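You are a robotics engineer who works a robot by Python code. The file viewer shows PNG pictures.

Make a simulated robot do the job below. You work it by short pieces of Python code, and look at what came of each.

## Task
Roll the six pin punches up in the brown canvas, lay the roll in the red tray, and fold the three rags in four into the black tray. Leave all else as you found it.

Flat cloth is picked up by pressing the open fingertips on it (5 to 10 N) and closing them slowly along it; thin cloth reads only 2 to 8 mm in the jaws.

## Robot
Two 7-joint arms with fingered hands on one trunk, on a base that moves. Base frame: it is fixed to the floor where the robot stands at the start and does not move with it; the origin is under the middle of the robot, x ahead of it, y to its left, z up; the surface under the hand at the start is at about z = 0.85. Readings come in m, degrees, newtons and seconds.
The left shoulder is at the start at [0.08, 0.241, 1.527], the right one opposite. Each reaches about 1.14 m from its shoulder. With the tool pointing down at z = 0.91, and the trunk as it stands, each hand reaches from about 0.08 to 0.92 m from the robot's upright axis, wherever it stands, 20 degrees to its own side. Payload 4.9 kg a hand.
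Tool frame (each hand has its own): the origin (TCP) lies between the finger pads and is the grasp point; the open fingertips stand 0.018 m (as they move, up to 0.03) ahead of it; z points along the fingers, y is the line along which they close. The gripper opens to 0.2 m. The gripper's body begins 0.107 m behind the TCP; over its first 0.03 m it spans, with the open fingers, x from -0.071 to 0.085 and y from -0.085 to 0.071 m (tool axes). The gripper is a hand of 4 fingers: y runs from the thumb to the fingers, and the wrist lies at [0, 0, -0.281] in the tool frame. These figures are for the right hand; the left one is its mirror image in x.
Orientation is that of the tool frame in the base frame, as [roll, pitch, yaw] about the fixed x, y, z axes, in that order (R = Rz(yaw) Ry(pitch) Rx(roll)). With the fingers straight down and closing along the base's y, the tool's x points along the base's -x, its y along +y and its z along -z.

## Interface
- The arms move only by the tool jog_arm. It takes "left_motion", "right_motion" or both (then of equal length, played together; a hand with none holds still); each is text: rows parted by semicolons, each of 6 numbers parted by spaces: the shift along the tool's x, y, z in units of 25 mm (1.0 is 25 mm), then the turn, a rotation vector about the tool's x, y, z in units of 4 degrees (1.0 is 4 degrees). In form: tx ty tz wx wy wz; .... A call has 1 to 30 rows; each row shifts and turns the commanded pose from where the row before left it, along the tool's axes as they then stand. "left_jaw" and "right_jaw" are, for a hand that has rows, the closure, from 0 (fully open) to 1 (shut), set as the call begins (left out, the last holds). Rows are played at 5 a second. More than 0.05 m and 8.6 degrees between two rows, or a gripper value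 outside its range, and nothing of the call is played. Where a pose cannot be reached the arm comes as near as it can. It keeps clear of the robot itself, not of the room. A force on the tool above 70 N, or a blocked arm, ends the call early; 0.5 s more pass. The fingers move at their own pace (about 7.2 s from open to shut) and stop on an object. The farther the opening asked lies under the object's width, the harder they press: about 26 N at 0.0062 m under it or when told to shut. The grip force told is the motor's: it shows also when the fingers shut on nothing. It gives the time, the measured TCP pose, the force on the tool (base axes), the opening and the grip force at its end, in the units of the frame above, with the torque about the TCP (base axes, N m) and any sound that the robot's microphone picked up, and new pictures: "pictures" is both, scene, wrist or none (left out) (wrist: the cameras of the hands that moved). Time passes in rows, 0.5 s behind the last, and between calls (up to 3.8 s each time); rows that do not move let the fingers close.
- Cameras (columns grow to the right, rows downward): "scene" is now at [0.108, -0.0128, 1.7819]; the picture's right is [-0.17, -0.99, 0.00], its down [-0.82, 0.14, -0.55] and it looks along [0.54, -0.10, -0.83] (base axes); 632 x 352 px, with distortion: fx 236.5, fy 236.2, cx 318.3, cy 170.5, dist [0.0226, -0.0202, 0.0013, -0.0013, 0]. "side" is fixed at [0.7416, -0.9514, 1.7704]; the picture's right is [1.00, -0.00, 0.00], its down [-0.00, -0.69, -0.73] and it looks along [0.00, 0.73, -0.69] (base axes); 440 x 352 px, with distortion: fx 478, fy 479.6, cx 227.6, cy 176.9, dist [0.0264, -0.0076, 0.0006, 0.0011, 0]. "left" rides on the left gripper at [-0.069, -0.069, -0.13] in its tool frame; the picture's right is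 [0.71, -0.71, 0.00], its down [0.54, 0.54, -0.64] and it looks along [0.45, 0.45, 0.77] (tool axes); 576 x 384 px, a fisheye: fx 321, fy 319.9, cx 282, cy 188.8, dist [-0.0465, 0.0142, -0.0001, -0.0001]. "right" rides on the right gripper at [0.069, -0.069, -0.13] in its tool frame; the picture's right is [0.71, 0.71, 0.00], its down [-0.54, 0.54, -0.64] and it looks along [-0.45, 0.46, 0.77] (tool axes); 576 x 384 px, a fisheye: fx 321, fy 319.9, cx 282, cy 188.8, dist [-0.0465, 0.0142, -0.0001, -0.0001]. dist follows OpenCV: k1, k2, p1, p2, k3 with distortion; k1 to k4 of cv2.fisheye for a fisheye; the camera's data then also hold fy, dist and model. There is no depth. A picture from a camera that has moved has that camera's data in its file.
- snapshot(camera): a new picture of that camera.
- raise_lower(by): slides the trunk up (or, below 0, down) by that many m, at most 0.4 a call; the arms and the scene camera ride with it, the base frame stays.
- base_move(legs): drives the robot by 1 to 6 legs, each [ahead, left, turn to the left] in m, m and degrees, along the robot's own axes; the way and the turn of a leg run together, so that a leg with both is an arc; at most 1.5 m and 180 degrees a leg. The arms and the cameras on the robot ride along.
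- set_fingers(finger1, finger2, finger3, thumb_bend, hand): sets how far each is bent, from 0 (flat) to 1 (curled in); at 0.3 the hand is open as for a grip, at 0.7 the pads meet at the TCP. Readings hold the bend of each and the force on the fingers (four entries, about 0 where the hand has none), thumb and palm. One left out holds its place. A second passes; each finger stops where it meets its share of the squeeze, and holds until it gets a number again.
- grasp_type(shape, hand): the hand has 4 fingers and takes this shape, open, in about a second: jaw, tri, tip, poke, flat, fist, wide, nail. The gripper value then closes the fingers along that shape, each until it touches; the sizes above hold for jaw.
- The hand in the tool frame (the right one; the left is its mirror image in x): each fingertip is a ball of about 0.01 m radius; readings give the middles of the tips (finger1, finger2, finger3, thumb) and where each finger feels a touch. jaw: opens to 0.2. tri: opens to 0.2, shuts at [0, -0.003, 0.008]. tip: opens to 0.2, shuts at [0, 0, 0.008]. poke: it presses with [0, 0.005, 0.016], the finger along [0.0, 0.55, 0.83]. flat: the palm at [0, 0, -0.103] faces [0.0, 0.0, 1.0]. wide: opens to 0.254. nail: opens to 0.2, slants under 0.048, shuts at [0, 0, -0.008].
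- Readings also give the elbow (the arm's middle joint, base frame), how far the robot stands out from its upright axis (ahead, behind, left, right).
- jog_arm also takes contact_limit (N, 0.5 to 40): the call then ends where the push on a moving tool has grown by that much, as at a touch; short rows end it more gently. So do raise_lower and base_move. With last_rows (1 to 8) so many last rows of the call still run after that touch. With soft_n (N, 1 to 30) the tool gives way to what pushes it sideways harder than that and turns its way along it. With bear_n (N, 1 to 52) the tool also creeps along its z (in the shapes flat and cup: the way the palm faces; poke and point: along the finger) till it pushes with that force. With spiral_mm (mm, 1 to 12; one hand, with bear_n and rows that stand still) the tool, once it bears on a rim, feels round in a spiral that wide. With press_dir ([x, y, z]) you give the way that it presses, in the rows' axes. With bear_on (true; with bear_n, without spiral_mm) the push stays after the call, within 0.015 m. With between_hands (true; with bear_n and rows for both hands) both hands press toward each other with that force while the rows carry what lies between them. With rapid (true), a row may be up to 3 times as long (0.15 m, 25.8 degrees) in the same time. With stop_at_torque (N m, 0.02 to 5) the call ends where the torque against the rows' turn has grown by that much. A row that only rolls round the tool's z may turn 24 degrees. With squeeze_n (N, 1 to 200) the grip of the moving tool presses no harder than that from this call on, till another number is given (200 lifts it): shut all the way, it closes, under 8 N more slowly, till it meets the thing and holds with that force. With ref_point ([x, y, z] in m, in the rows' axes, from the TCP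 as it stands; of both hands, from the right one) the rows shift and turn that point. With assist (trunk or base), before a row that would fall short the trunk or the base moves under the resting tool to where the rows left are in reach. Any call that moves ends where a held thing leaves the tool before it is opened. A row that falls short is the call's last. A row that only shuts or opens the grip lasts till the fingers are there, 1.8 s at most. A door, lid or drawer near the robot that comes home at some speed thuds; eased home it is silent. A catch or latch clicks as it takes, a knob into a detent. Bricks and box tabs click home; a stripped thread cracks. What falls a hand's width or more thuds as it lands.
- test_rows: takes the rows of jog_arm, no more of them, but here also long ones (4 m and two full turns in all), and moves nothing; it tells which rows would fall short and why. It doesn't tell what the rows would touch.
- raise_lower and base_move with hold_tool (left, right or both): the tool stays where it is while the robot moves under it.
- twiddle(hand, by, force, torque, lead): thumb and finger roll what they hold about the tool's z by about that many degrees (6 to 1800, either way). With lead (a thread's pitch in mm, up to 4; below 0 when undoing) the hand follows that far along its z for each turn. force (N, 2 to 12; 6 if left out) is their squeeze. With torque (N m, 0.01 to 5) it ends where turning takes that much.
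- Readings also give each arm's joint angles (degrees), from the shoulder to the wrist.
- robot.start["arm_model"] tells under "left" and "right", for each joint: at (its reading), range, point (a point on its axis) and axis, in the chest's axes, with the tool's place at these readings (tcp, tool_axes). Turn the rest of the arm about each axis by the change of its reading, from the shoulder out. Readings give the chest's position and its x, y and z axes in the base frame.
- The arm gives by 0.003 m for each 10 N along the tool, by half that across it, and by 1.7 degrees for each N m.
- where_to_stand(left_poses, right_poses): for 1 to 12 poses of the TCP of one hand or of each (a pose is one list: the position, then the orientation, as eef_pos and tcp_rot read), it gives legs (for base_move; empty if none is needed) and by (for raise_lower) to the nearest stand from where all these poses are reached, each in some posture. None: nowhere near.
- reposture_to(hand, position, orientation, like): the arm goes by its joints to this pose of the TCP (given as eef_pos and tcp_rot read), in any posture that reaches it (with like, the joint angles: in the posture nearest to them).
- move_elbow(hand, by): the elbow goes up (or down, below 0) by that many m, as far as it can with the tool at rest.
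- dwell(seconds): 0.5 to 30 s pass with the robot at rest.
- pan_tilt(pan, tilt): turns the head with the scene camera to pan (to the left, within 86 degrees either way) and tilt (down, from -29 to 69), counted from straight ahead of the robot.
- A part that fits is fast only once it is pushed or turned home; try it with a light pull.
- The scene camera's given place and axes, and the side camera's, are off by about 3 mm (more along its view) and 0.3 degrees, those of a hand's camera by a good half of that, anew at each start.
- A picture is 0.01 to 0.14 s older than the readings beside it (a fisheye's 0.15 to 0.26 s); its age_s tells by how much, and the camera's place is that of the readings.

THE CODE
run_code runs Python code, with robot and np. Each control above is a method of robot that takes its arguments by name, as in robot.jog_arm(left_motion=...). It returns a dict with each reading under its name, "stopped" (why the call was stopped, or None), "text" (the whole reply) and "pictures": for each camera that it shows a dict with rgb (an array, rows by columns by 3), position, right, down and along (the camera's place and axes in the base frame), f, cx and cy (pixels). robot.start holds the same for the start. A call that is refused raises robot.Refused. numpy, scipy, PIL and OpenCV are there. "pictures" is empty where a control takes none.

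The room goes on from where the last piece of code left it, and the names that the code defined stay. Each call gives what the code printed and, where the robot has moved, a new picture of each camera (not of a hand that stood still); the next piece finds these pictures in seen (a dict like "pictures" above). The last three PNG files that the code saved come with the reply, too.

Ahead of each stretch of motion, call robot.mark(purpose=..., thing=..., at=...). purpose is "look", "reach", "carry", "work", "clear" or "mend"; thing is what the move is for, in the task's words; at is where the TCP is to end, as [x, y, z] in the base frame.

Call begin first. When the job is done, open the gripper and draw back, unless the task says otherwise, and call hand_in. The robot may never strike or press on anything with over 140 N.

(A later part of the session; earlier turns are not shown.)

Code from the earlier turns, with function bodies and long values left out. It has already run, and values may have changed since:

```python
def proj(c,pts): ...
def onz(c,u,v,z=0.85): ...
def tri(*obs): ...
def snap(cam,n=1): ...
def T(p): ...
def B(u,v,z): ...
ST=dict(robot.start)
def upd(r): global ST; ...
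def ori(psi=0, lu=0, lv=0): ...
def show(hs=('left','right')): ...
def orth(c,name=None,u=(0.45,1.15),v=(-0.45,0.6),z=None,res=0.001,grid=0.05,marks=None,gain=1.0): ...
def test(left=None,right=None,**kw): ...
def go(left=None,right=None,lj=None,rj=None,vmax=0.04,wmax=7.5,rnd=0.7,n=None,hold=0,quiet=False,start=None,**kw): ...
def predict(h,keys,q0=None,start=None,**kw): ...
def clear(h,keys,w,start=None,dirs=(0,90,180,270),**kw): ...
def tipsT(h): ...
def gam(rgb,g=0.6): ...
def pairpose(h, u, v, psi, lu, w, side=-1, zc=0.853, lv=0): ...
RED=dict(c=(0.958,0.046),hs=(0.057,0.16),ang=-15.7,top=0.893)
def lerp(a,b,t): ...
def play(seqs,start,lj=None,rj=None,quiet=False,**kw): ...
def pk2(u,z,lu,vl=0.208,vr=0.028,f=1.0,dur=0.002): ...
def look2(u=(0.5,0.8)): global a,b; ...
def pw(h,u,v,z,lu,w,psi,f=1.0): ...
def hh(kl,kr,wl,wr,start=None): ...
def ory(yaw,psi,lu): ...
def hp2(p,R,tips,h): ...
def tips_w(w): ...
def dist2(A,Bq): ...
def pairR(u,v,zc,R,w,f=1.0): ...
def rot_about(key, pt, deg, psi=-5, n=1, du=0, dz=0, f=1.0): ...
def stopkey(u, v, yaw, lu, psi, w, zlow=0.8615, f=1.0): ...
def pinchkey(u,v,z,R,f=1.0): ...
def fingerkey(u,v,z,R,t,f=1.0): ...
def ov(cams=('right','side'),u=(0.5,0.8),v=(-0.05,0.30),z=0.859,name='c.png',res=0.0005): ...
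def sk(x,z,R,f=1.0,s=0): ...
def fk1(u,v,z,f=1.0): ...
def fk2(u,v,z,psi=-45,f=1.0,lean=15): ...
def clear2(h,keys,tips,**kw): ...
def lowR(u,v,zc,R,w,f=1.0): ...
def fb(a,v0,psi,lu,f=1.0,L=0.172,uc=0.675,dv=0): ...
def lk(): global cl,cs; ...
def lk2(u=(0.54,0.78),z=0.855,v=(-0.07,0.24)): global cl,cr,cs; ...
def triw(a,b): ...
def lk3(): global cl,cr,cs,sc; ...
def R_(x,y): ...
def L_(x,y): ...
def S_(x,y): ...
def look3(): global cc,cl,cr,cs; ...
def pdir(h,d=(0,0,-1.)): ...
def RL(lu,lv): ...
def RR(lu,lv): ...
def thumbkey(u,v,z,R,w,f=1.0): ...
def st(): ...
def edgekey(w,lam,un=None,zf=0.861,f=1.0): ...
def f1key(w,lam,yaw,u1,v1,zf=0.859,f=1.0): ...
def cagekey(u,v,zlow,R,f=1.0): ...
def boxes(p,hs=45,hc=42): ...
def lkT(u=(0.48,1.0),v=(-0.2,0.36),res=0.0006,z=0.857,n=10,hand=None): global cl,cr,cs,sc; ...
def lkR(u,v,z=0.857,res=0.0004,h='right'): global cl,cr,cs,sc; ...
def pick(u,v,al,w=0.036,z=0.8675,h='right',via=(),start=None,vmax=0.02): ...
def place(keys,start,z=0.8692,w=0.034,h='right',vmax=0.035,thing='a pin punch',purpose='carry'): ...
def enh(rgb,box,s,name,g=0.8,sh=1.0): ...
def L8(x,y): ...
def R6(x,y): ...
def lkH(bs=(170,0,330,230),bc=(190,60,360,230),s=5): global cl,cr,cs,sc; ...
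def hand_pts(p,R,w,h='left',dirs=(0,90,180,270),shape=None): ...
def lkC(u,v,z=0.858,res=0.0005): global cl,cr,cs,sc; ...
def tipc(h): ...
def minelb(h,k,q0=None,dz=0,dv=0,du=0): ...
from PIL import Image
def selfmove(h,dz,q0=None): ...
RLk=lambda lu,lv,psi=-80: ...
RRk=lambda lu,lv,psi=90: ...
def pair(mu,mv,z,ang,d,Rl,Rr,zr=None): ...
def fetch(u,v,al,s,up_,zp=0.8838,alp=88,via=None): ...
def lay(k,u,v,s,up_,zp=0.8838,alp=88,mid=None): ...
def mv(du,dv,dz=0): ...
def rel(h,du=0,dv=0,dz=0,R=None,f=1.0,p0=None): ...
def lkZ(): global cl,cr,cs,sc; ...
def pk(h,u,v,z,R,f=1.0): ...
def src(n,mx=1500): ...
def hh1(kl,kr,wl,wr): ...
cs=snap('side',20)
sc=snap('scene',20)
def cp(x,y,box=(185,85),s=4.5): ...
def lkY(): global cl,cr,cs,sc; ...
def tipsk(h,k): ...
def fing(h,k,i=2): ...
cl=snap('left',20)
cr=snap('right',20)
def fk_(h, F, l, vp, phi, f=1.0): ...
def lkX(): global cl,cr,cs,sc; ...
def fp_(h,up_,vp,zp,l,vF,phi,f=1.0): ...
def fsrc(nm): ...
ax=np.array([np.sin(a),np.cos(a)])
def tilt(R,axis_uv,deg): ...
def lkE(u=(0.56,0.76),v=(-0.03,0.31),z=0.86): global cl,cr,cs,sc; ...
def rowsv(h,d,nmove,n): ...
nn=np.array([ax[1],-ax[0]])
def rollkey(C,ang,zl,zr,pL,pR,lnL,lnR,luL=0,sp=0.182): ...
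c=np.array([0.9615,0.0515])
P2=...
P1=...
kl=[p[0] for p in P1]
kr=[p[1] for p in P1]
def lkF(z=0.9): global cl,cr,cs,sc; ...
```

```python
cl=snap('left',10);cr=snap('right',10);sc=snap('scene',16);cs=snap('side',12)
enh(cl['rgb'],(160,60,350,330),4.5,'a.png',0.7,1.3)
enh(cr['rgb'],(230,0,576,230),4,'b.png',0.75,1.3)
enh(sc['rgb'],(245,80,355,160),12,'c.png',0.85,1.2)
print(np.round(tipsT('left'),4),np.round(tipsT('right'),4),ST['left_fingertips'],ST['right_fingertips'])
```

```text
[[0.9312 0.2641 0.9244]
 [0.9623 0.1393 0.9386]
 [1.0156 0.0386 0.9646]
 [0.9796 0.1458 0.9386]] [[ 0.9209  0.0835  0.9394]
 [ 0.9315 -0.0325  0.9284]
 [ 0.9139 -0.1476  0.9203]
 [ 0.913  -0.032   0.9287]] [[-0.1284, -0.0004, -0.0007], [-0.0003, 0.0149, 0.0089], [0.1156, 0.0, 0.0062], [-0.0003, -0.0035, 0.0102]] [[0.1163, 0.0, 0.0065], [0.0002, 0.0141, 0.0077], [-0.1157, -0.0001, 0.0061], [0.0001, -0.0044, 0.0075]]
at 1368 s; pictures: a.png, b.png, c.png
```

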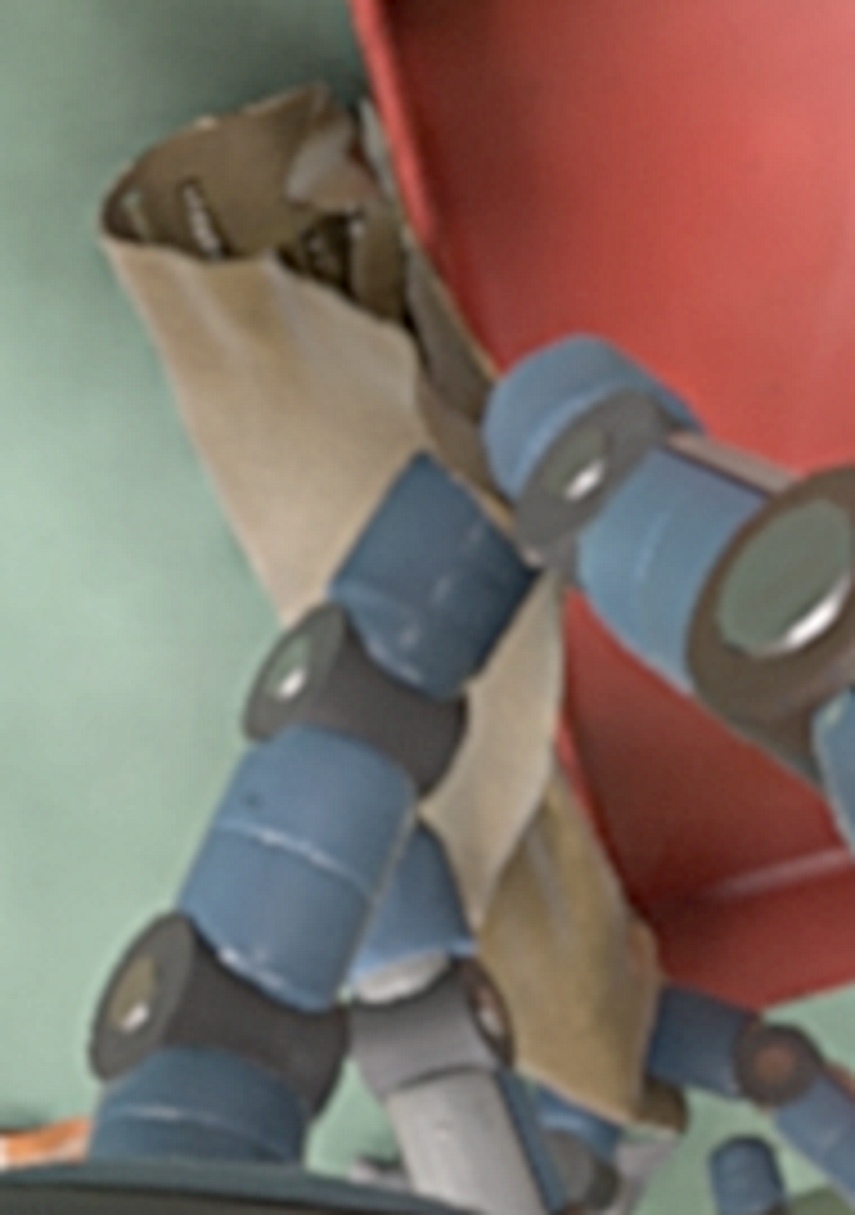

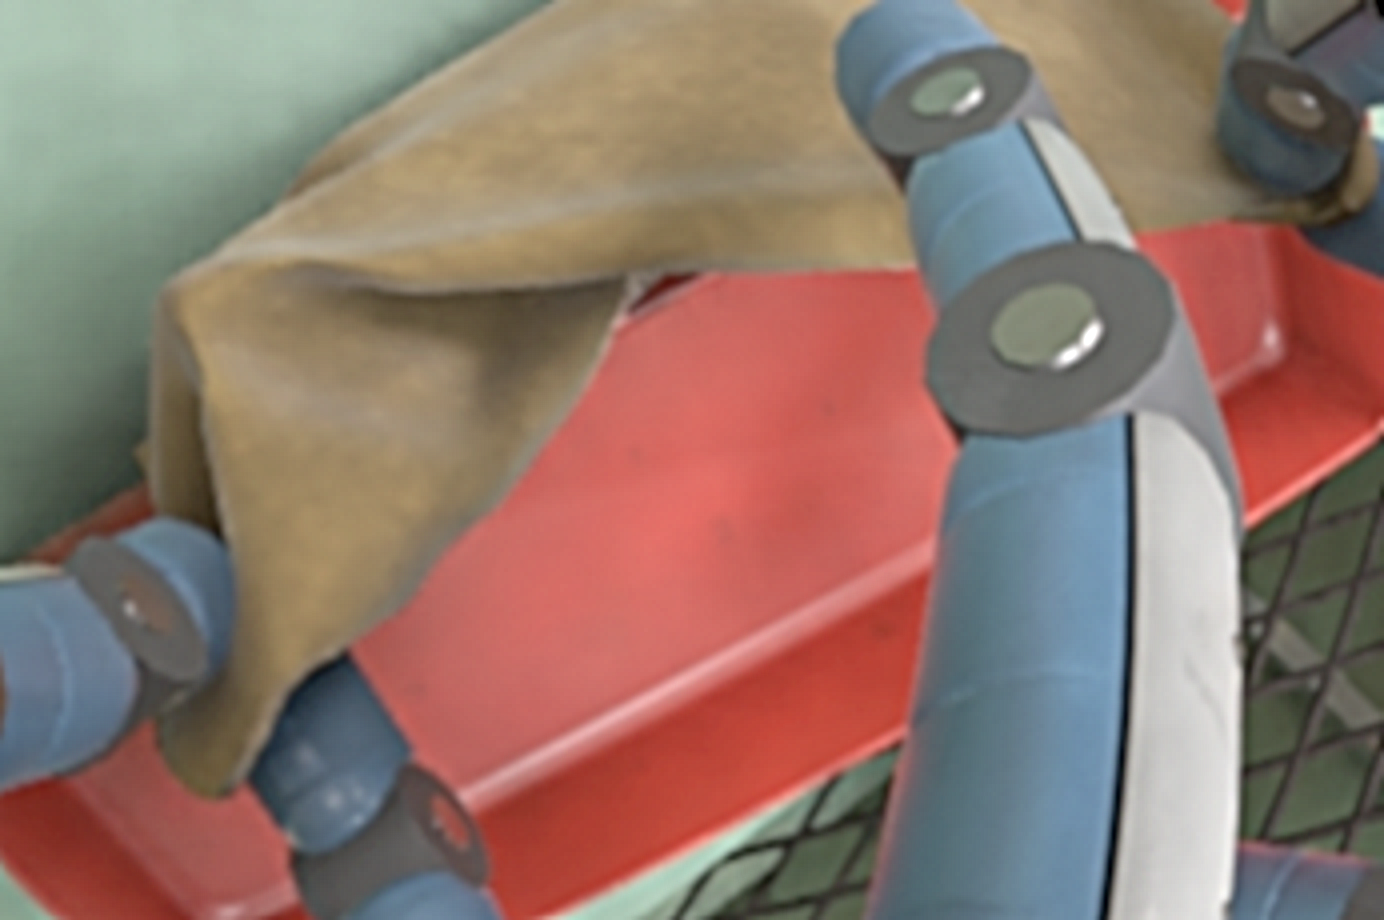

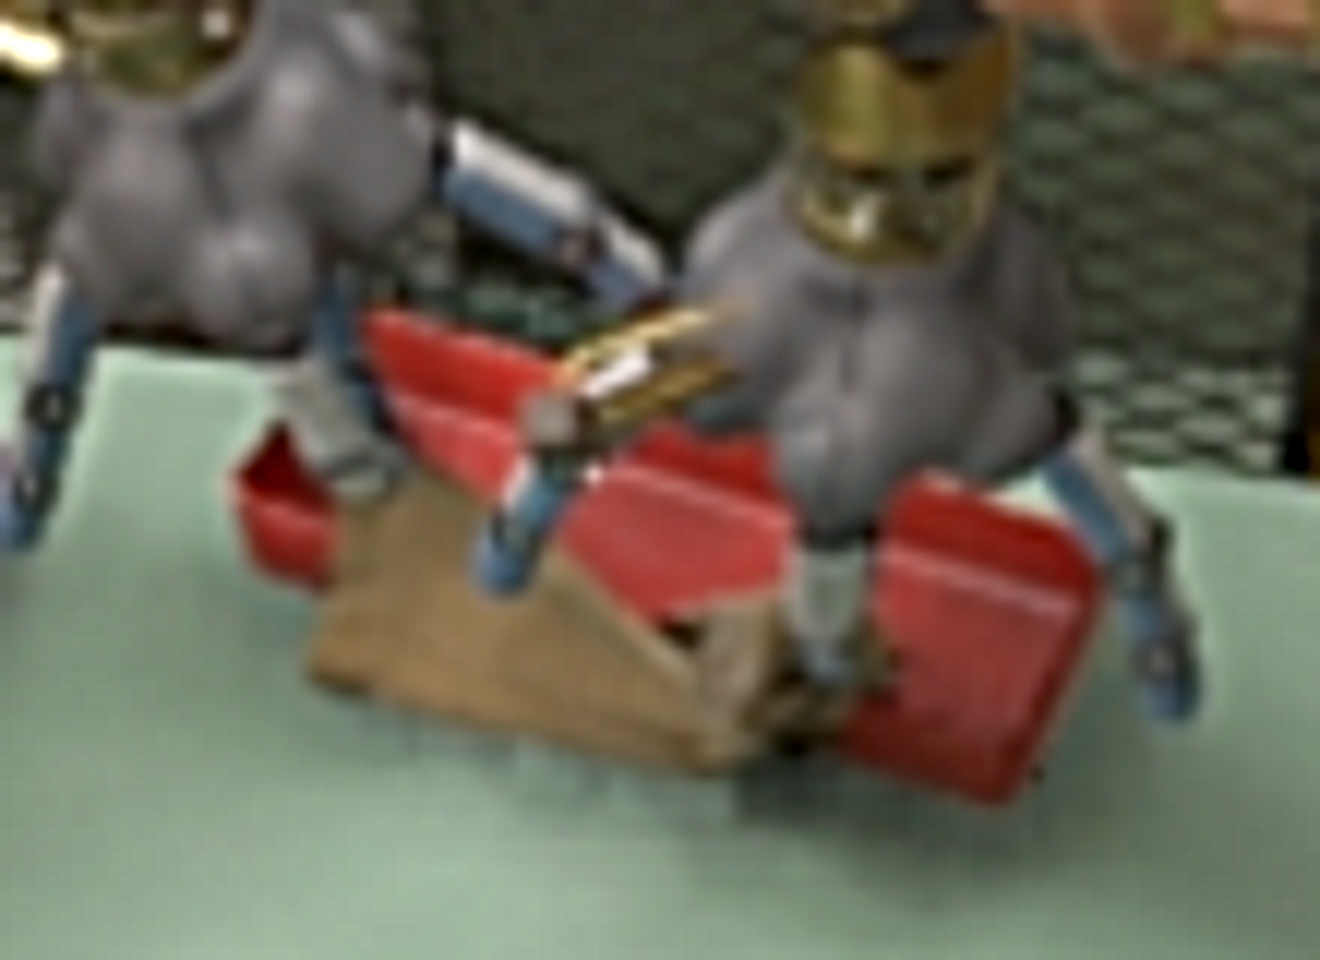

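```python
def L(x,y): return (cl,160+x/4.5,60+y/4.5)
def Rr(x,y): return (cr,230+x/4,y/4)
def S(x,y): return (sc,245+x/12,80+y/12)
for nm,o in (('pin near corner',[L(103,215),S(310,670)]),('head near corner',[Rr(165,295),S(740,762)]),('head near corner L',[Rr(165,295),L(487,925)]),('notch',[Rr(640,285),S(665,620)]),('notchL',[Rr(640,285),L(555,765)])):
    p,e=tri(*o);print(nm,T(p),e)
for nm,xy in (('end near',(110,200)),('end mid',(210,122)),('end far',(322,85)),('pin1',(130,195)),('pin2',(187,187)),('pin3',(300,240)),('pin4',(325,228)),('pin5',(357,215)),('tail',(368,103))):
    print(nm,[np.round(T(onz(*L(*xy),z)),3) for z in (0.854,0.865)])
Image.fromarray(np.hstack([orth(c_,None,u=(0.84,1.12),v=(-0.15,0.25),z=0.892,res=0.00065,gain=1.1,grid=0.02) for c_ in (cs,sc,cr)])).save('a.png')
enh(cl['rgb'],(175,72,265,145),12,'b.png',0.55,1.5)
Image.fromarray(np.hstack([orth(c_,None,u=(0.84,1.02),v=(-0.1,0.22),z=0.858,res=0.0005,gain=1.4,grid=0.02) for c_ in (cl,sc,cr)])).save('c.png')
```

```text
pin near corner [0.9271 0.1712 0.8759] [0.0, 0.0]
head near corner [ 8.842e-01 -5.000e-04  9.060e-01] [0.0032, 0.0032]
head near corner L [ 0.895  -0.0094  0.8933] [0.007, 0.007]
notch [0.9226 0.0384 0.9275] [0.0038, 0.0038]
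notchL [0.9375 0.0431 0.9006] [0.0033, 0.0033]
end near [array([0.922, 0.164, 0.854]), array([0.926, 0.168, 0.865])]
end mid [array([0.943, 0.167, 0.854]), array([0.946, 0.171, 0.865])]
end far [array([0.962, 0.163, 0.854]), array([0.964, 0.168, 0.865])]
pin1 [array([0.925, 0.162, 0.854]), array([0.929, 0.167, 0.865])]
pin2 [array([0.934, 0.158, 0.854]), array([0.937, 0.163, 0.865])]
pin3 [array([0.945, 0.139, 0.854]), array([0.947, 0.145, 0.865])]
pin4 [array([0.949, 0.139, 0.854]), array([0.952, 0.145, 0.865])]
pin5 [array([0.955, 0.138, 0.854]), array([0.958, 0.144, 0.865])]
tail [array([0.967, 0.156, 0.854]), array([0.968, 0.162, 0.865])]
at 1368 s; pictures: a.png, b.png, c.png
```

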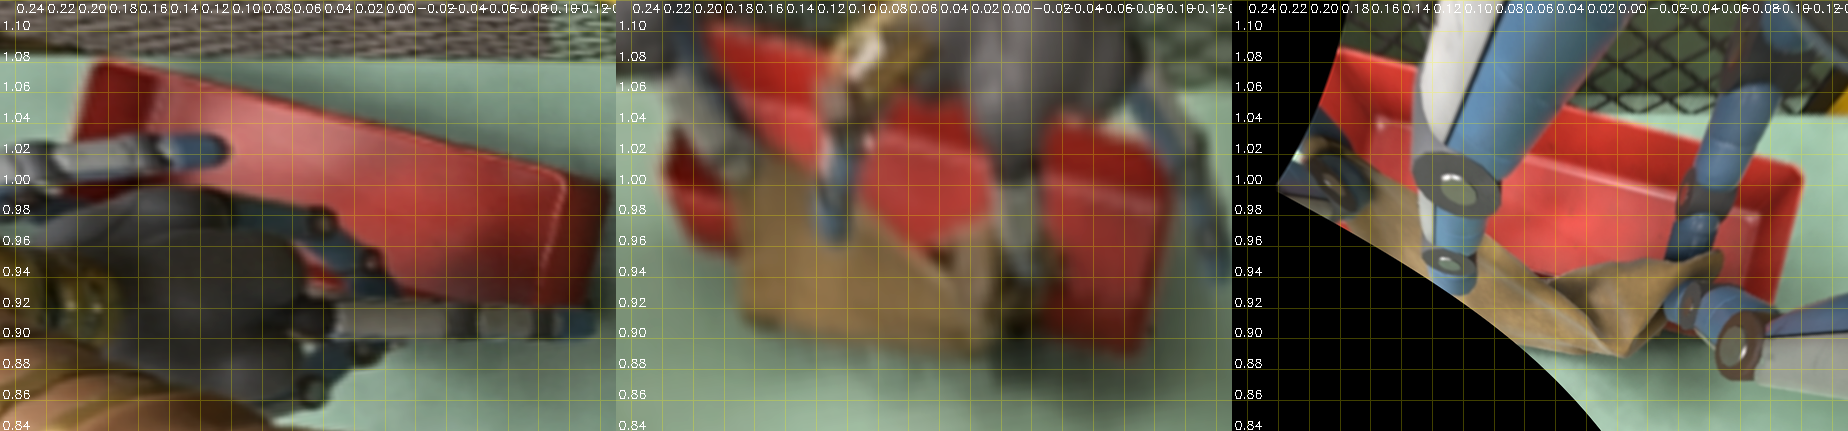

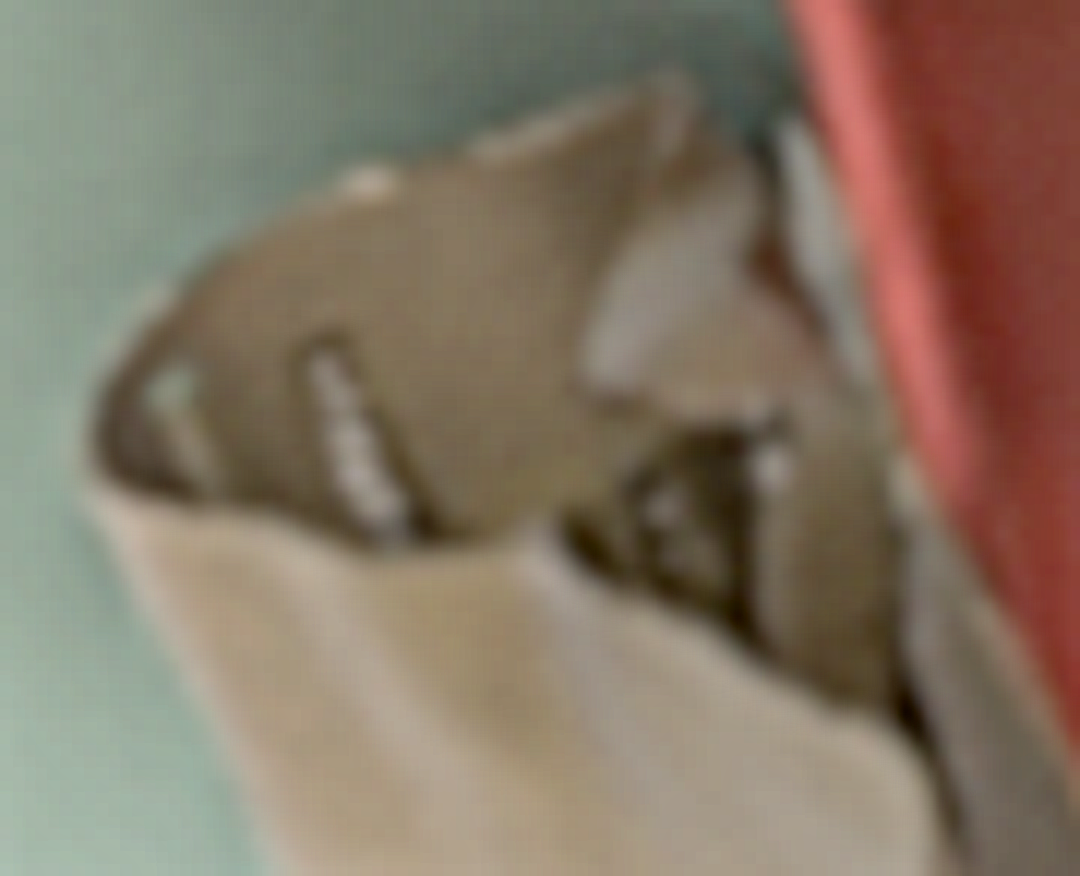

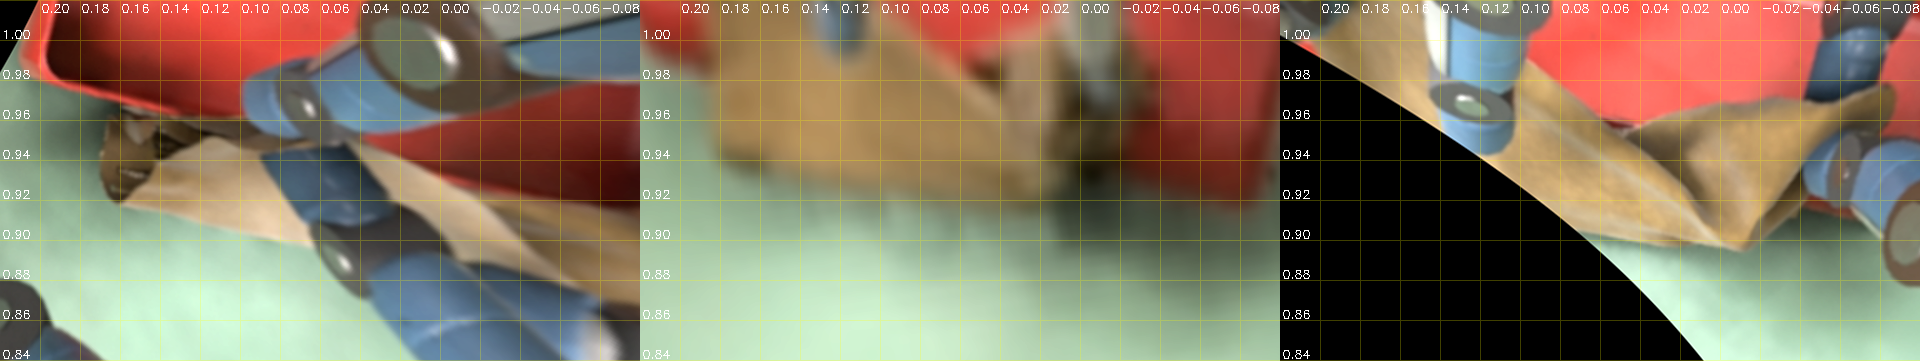

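```python
P=[rollkey(c-0.05*nn,15.7,0.930,0.918,-160,-1,8,5,-4),
   rollkey(c-0.12*nn,15.7,0.926,0.914,-163,0,5,4,-3)]
kl=[p[0] for p in P];kr=[p[1] for p in P]
hh(kl,kr,0,0);predict('left',kl)
RED0=dict(RED);RED['c']=(0.997,0.053);RED['ang']=-14.5
clear('left',kl,0);clear('right',kr,0)
robot.mark(purpose='mend',thing='canvas roll',at=[float(x) for x in kl[-1][0]])
go(left=kl,right=kr,vmax=0.006,hold=3)
def lkG(u=(0.74,1.0),v=(-0.1,0.26),z=0.87):
    global cl,cr,cs,sc
    cl=snap('left',8);cr=snap('right',8);cs=snap('side',12);sc=snap('scene',14)
    Image.fromarray(np.hstack([enh(cl['rgb'],(110,20,470,330),2.6,None,0.7,1.2),enh(cr['rgb'],(180,0,540,310),2.6,None,0.8,1.2)])).save('a.png')
    pc=B((u[0]+u[1])/2,(v[0]+v[1])/2,z);o=[]
    for c_,hw in((cs,55),(sc,45)):
        x,y=np.ravel(proj(c_,pc))[:2];x=int(x);y=int(y);im=enh(c_['rgb'],(x-hw,y-hw,x+hw,y+hw),880/(2*hw),None,0.85,1.2);o.append(np.array(Image.fromarray(im).resize((880,880))))
    Image.fromarray(np.hstack(o)).save('b.png')
    Image.fromarray(np.hstack([orth(c_,None,u=u,v=v,z=z,res=0.0006,gain=1.3,grid=0.02,marks=tipsT('left')+tipsT('right')) for c_ in (cl,cr,sc)])).save('c.png')
lkG()
```

```text
hand-hand mm [ 6.  7.  8. 10. 10.]
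left pred elbow v range 0.307 0.3742 end [0.5063 0.3742 1.3569] q [  25.   85. -109.   76.   91.  -64. -131.] maxerr 0.0
left clearance mm black,red,table,lfence,bfence [100.3  32.8  53.4 240.7 104.5] at rows [4 1 2 4 0]
right clearance mm black,red,table,lfence,bfence [170.   21.4  44.4 414.1 149.2] at rows [4 0 4 4 0]
t 1373.6 stopped None
left uvz [0.8747 0.1748 0.9358] psi,lu,lv [-163.2   -4.3    4.9] F [-0.1, -2.8, -1.1] w 0.0 grip 26.3 ff [0.1, 0.0, 0.0, 0.1, 0.0, 0.0] 
    elbow [0.5014 0.3787 1.361 ] q [26.0, 85.7, -109.5, 77.2, 91.6, -63.5, -129.9]
right uvz [ 0.8167 -0.0038  0.9214] psi,lu,lv [-0.2 -0.3 -4.2] F [1.6, 2.0, -1.2] w 0.0007 grip 25.4 ff [0.0, 0.0, 0.0, 0.0, 0.1, 0.1] 
    elbow [ 0.7355 -0.4233  1.301 ] q [31.6, 77.4, -103.7, 95.8, 75.5, -73.7, 85.6]
    err left [-0.0006  0.0011 -0.    ] 0.25 rows 23
    err right [ 0.0002  0.0005 -0.0002] 0.42 rows 23
    ["left joints allow a turn about the tool's z of: [40.0, -300.0]", "right joints allow a turn about the tool's z of: [90.0, -250.0]", 'stops so far: 1']
at 1374 s; pictures: scene, right, left, side, a.png, b.png, c.png
```

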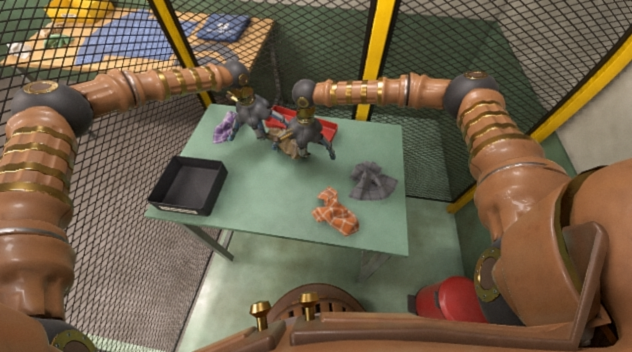

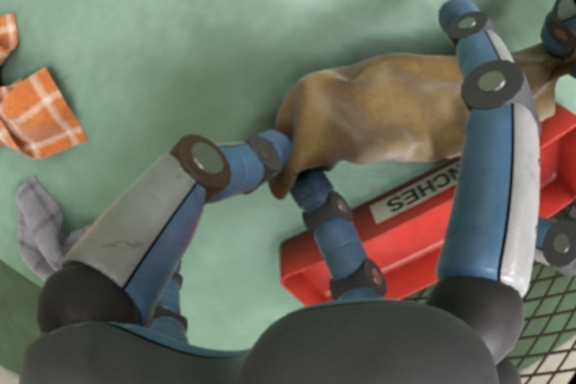

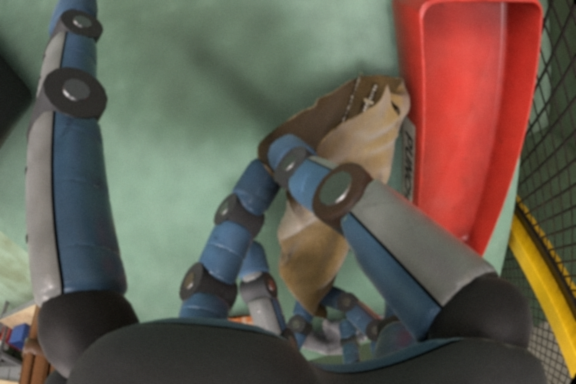

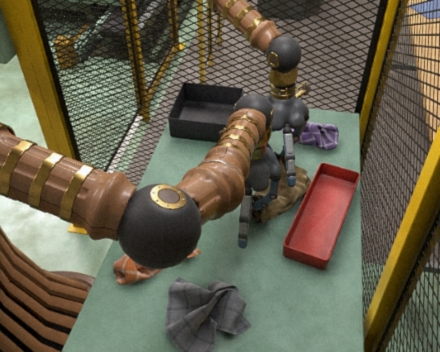

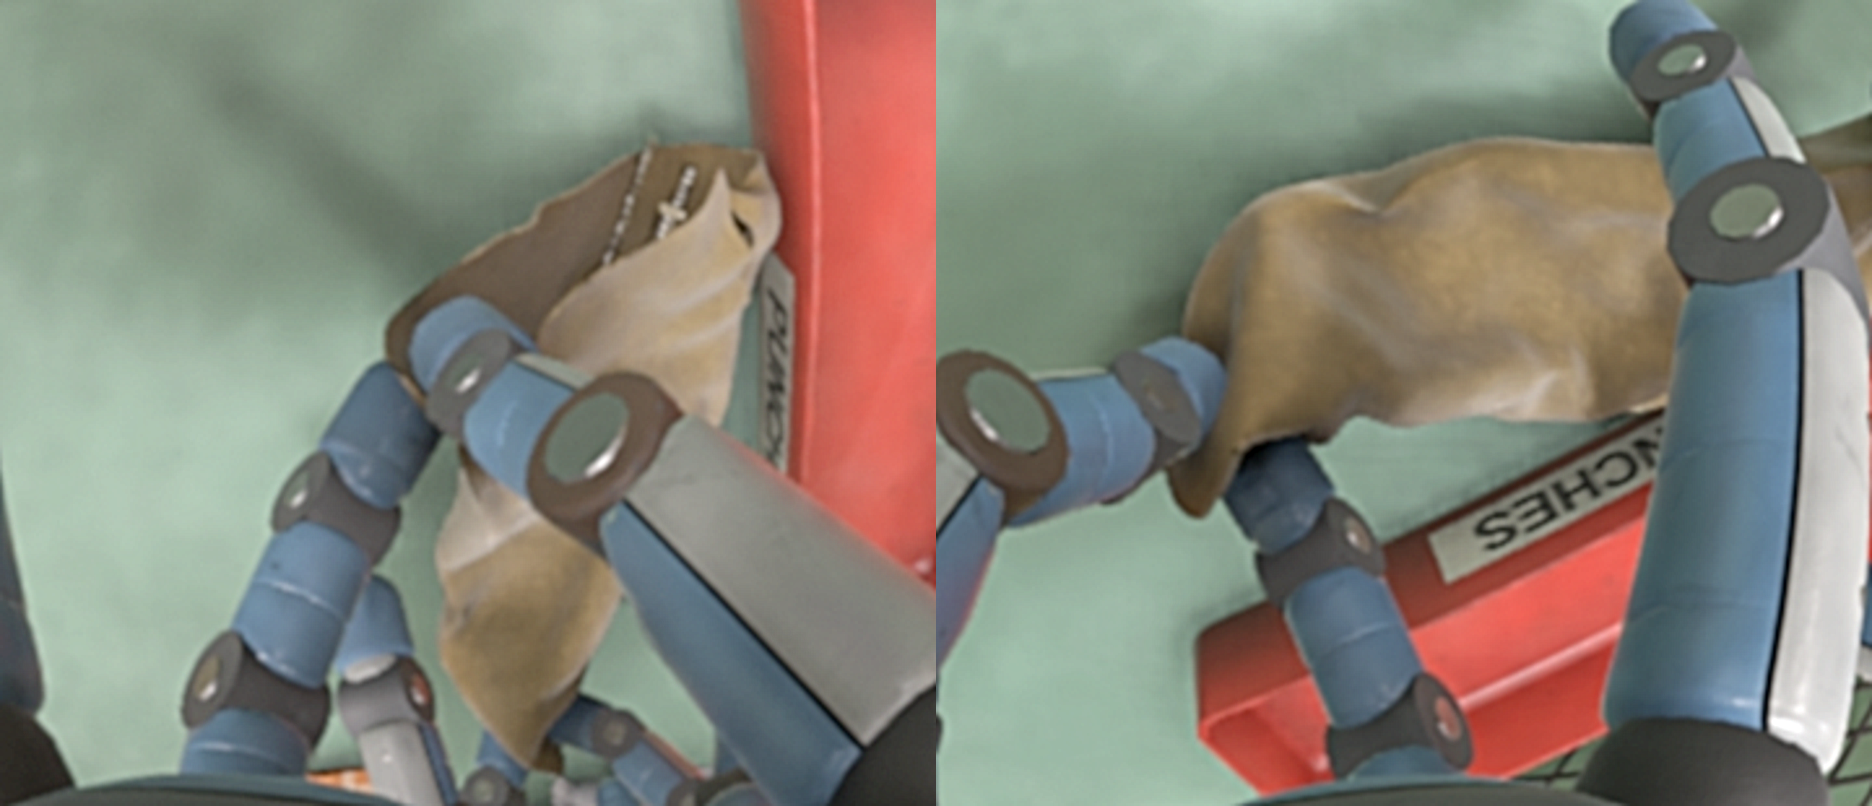

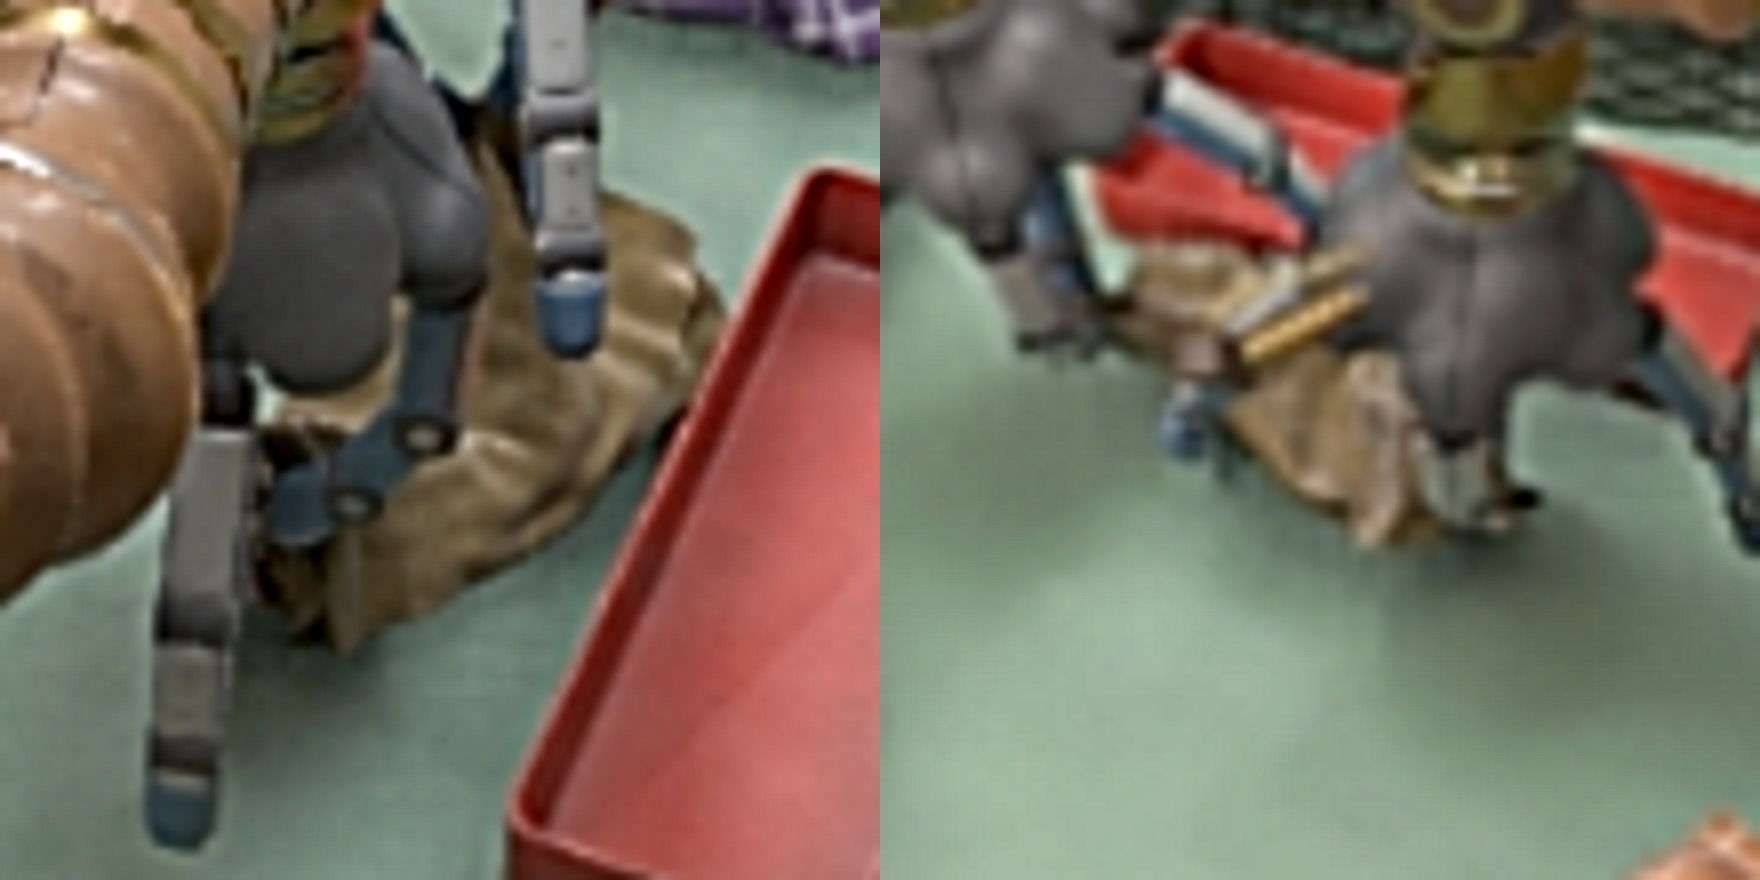

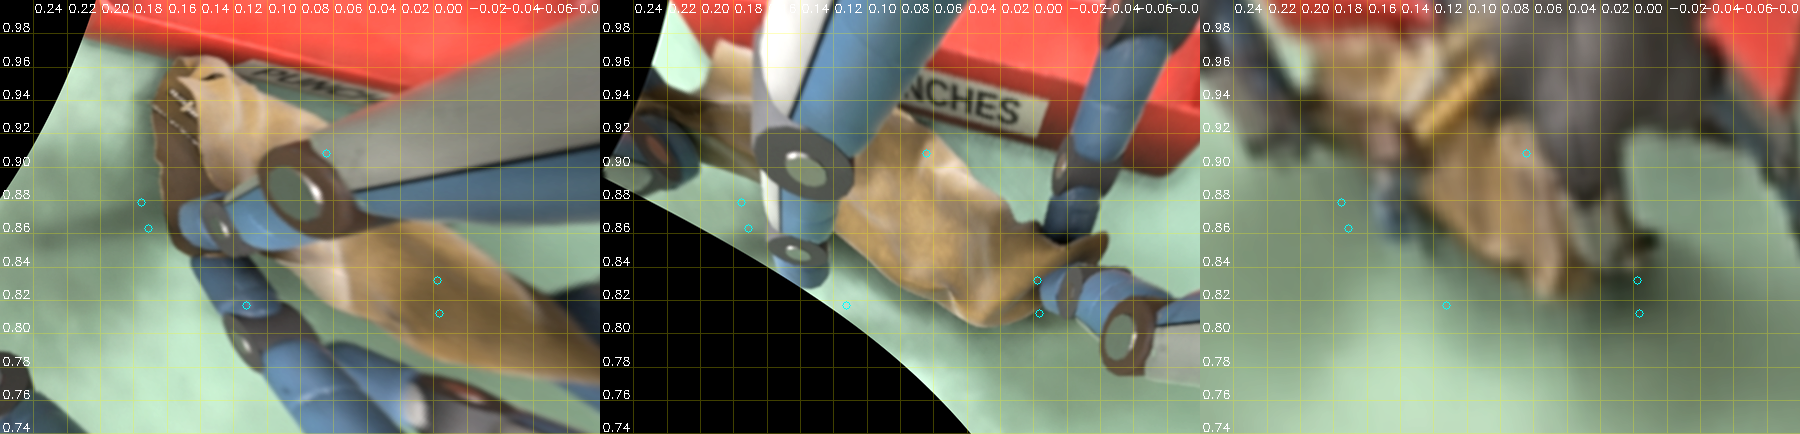

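```python
def lnk(psi,ln,lu=0,lv=0):
    s_=np.radians(psi-90);return ori(psi,ln*np.cos(s_)+lu,ln*np.sin(s_)+lv)
kl=[pk('left',0.835,0.178,0.903,lnk(-140,6,-1)),pk('left',0.772,0.181,0.893,lnk(-120,6,0,2))]
kr=[pk('right',0.817,-0.001,0.911,lnk(0,4)),pk('right',0.806,0.002,0.909,lnk(2,5))]
hh(kl,kr,0,0);predict('left',kl);clear('left',kl,0);clear('right',kr,0)
for k in kl: print(np.round([T(k[0]+k[1].apply(x)) for x in ST['left_fingertips']],3))
```

```text
hand-hand mm [ 7.  1. -5. -9. -3.  8. 19. 24.]
left pred elbow v range 0.3776 0.4362 end [0.4461 0.4362 1.3523] q [  36.   85. -114.   95.   83.  -59.  -77.] maxerr 0.0
left clearance mm black,red,table,lfence,bfence [ -6.5  34.   19.1 240.8 192. ] at rows [4 3 7 0 3]
right clearance mm black,red,table,lfence,bfence [155.4  73.8  37.5 409.7 243.8] at rows [2 0 2 2 0]
[[0.756 0.279 0.898]
 [0.829 0.173 0.904]
 [0.912 0.093 0.92 ]
 [0.841 0.183 0.902]]
[[0.664 0.249 0.887]
 [0.768 0.174 0.894]
 [0.874 0.128 0.91 ]
 [0.776 0.188 0.892]]
at 1374 s; pictures: none, as the robot has not moved
```

```python
def lnk2(psi,ln,lc):
    # ln: lean toward psi-90 (spare axis); lc: lean toward psi+180 (closing axis)
    s_=np.radians(psi-90);t_=np.radians(psi+180);return ori(psi,ln*np.cos(s_)+lc*np.cos(t_),ln*np.sin(s_)+lc*np.sin(t_))
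for lc,pr,lr in((15,0,2),(22,0,2),(22,-8,2),(22,5,0)):
    kl=[pk('left',0.850,0.178,0.910,lnk2(-135,5,lc*0.7)),pk('left',0.812,0.182,0.898,lnk2(-112,5,lc)),pk('left',0.775,0.182,0.893,lnk2(-108,5,lc))]
    kr=[pk('right',0.819,-0.002,0.912,lnk(pr/2,lr)),pk('right',0.815,-0.001,0.910,lnk(pr,lr)),pk('right',0.810,0.002,0.909,lnk(pr,lr))]
    hh(kl,kr,0,0);predict('left',kl);clear('left',kl,0)
for k in kl: print(np.round([T(k[0]+k[1].apply(x)) for x in ST['left_fingertips']],3))
```

```text
hand-hand mm [ 9.  7.  5.  4.  2. -2. -5. -4.  9. 19.]
left pred elbow v range 0.37 0.4403 end [0.4363 0.4403 1.3315] q [  38.   82. -112.   86.   98.  -60.  -81.] maxerr 0.0
left clearance mm black,red,table,lfence,bfence [  6.8  20.6  22.2 231.8 161.4] at rows [5 5 9 7 5]
hand-hand mm [10.  9.  8.  7.  7.  5.  2. -1. -0. 11. 20.]
left pred elbow v range 0.3609 0.4411 end [0.4286 0.4411 1.3102] q [  39.   79. -109.   81.  105.  -62.  -90.] maxerr 0.0
left clearance mm black,red,table,lfence,bfence [  6.6  20.4  21.7 213.3 160. ] at rows [ 6  6 10 10  5]
hand-hand mm [ 9.  8.  6.  4.  3.  1.  1.  5. 14. 29. 36.]
left pred elbow v range 0.3609 0.4411 end [0.4286 0.4411 1.3102] q [  39.   79. -109.   81.  105.  -62.  -90.] maxerr 0.0
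left clearance mm black,red,table,lfence,bfence [  6.6  20.4  21.7 213.3 160. ] at rows [ 6  6 10 10  5]
hand-hand mm [10. 10. 10. 10. 11. 10.  7.  4.  0.  3.  9.]
left pred elbow v range 0.3609 0.4411 end [0.4286 0.4411 1.3102] q [  39.   79. -109.   81.  105.  -62.  -90.] maxerr 0.0
left clearance mm black,red,table,lfence,bfence [  6.6  20.4  21.7 213.3 160. ] at rows [ 6  6 10 10  5]
[[0.764 0.273 0.908]
 [0.844 0.173 0.913]
 [0.936 0.101 0.922]
 [0.856 0.183 0.907]]
[[0.696 0.236 0.895]
 [0.809 0.176 0.902]
 [0.922 0.146 0.909]
 [0.815 0.188 0.894]]
[[0.655 0.228 0.89 ]
 [0.772 0.175 0.897]
 [0.887 0.153 0.904]
 [0.778 0.189 0.889]]
at 1374 s; pictures: none, as the robot has not moved
```

```python
lc,pr,lr=25,0,-3
kl=[pk('left',0.850,0.180,0.910,lnk2(-133,5,lc*0.75)),pk('left',0.812,0.185,0.899,lnk2(-112,5,lc)),pk('left',0.778,0.184,0.894,lnk2(-108,5,lc))]
kr=[pk('right',0.819,-0.002,0.912,lnk(0,0)),pk('right',0.815,-0.001,0.910,lnk(pr,lr)),pk('right',0.810,0.002,0.909,lnk(pr,0))]
hh(kl,kr,0,0);predict('left',kl);clear('left',kl,0)
robot.mark(purpose='mend',thing='canvas roll',at=[float(x) for x in kl[-1][0]])
go(left=kl,right=kr,vmax=0.006,wmax=4.5,hold=3)
lkG()
```

```text
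hand-hand mm [10. 11. 11. 12. 13. 14. 10.  6.  4. 11. 18.]
left pred elbow v range 0.3568 0.4389 end [0.4278 0.4389 1.3007] q [  39.   78. -108.   78.  108.  -64.  -93.] maxerr 0.0
left clearance mm black,red,table,lfence,bfence [  5.2  19.7  22.5 198.2 157. ] at rows [ 6  6 10 10  6]
t 1379.1 stopped None
left uvz [0.7807 0.1916 0.9005] psi,lu,lv [-108.1    3.1   25.8] F [1.0, -1.7, -0.4] w 0.0 grip 25.5 ff [0.0, 0.0, 0.0, 0.1, 0.1, 0.0] 
    elbow [0.4228 0.4417 1.301 ] q [39.3, 77.7, -107.7, 79.4, 107.6, -64.3, -93.1]
right uvz [0.8046 0.002  0.9177] psi,lu,lv [0.1 0.2 0.2] F [2.3, -1.3, -0.5] w 0.0007 grip 26.6 ff [0.0, 0.0, 0.1, 0.1, 0.1, 0.0] 
    elbow [ 0.7389 -0.3973  1.303 ] q [28.1, 77.7, -104.1, 94.2, 76.3, -77.3, 87.1]
    err left [ 0.0002 -0.0001 -0.0002] 0.46 rows 26
    err right [0.     0.0006 0.0009] 0.3 rows 26
    ["left joints allow a turn about the tool's z of: [80.0, -290.0]", "right joints allow a turn about the tool's z of: [110.0, -260.0]", 'stops so far: 1']
at 1379 s; pictures: scene, right, left, side, a.png, b.png, c.png
```

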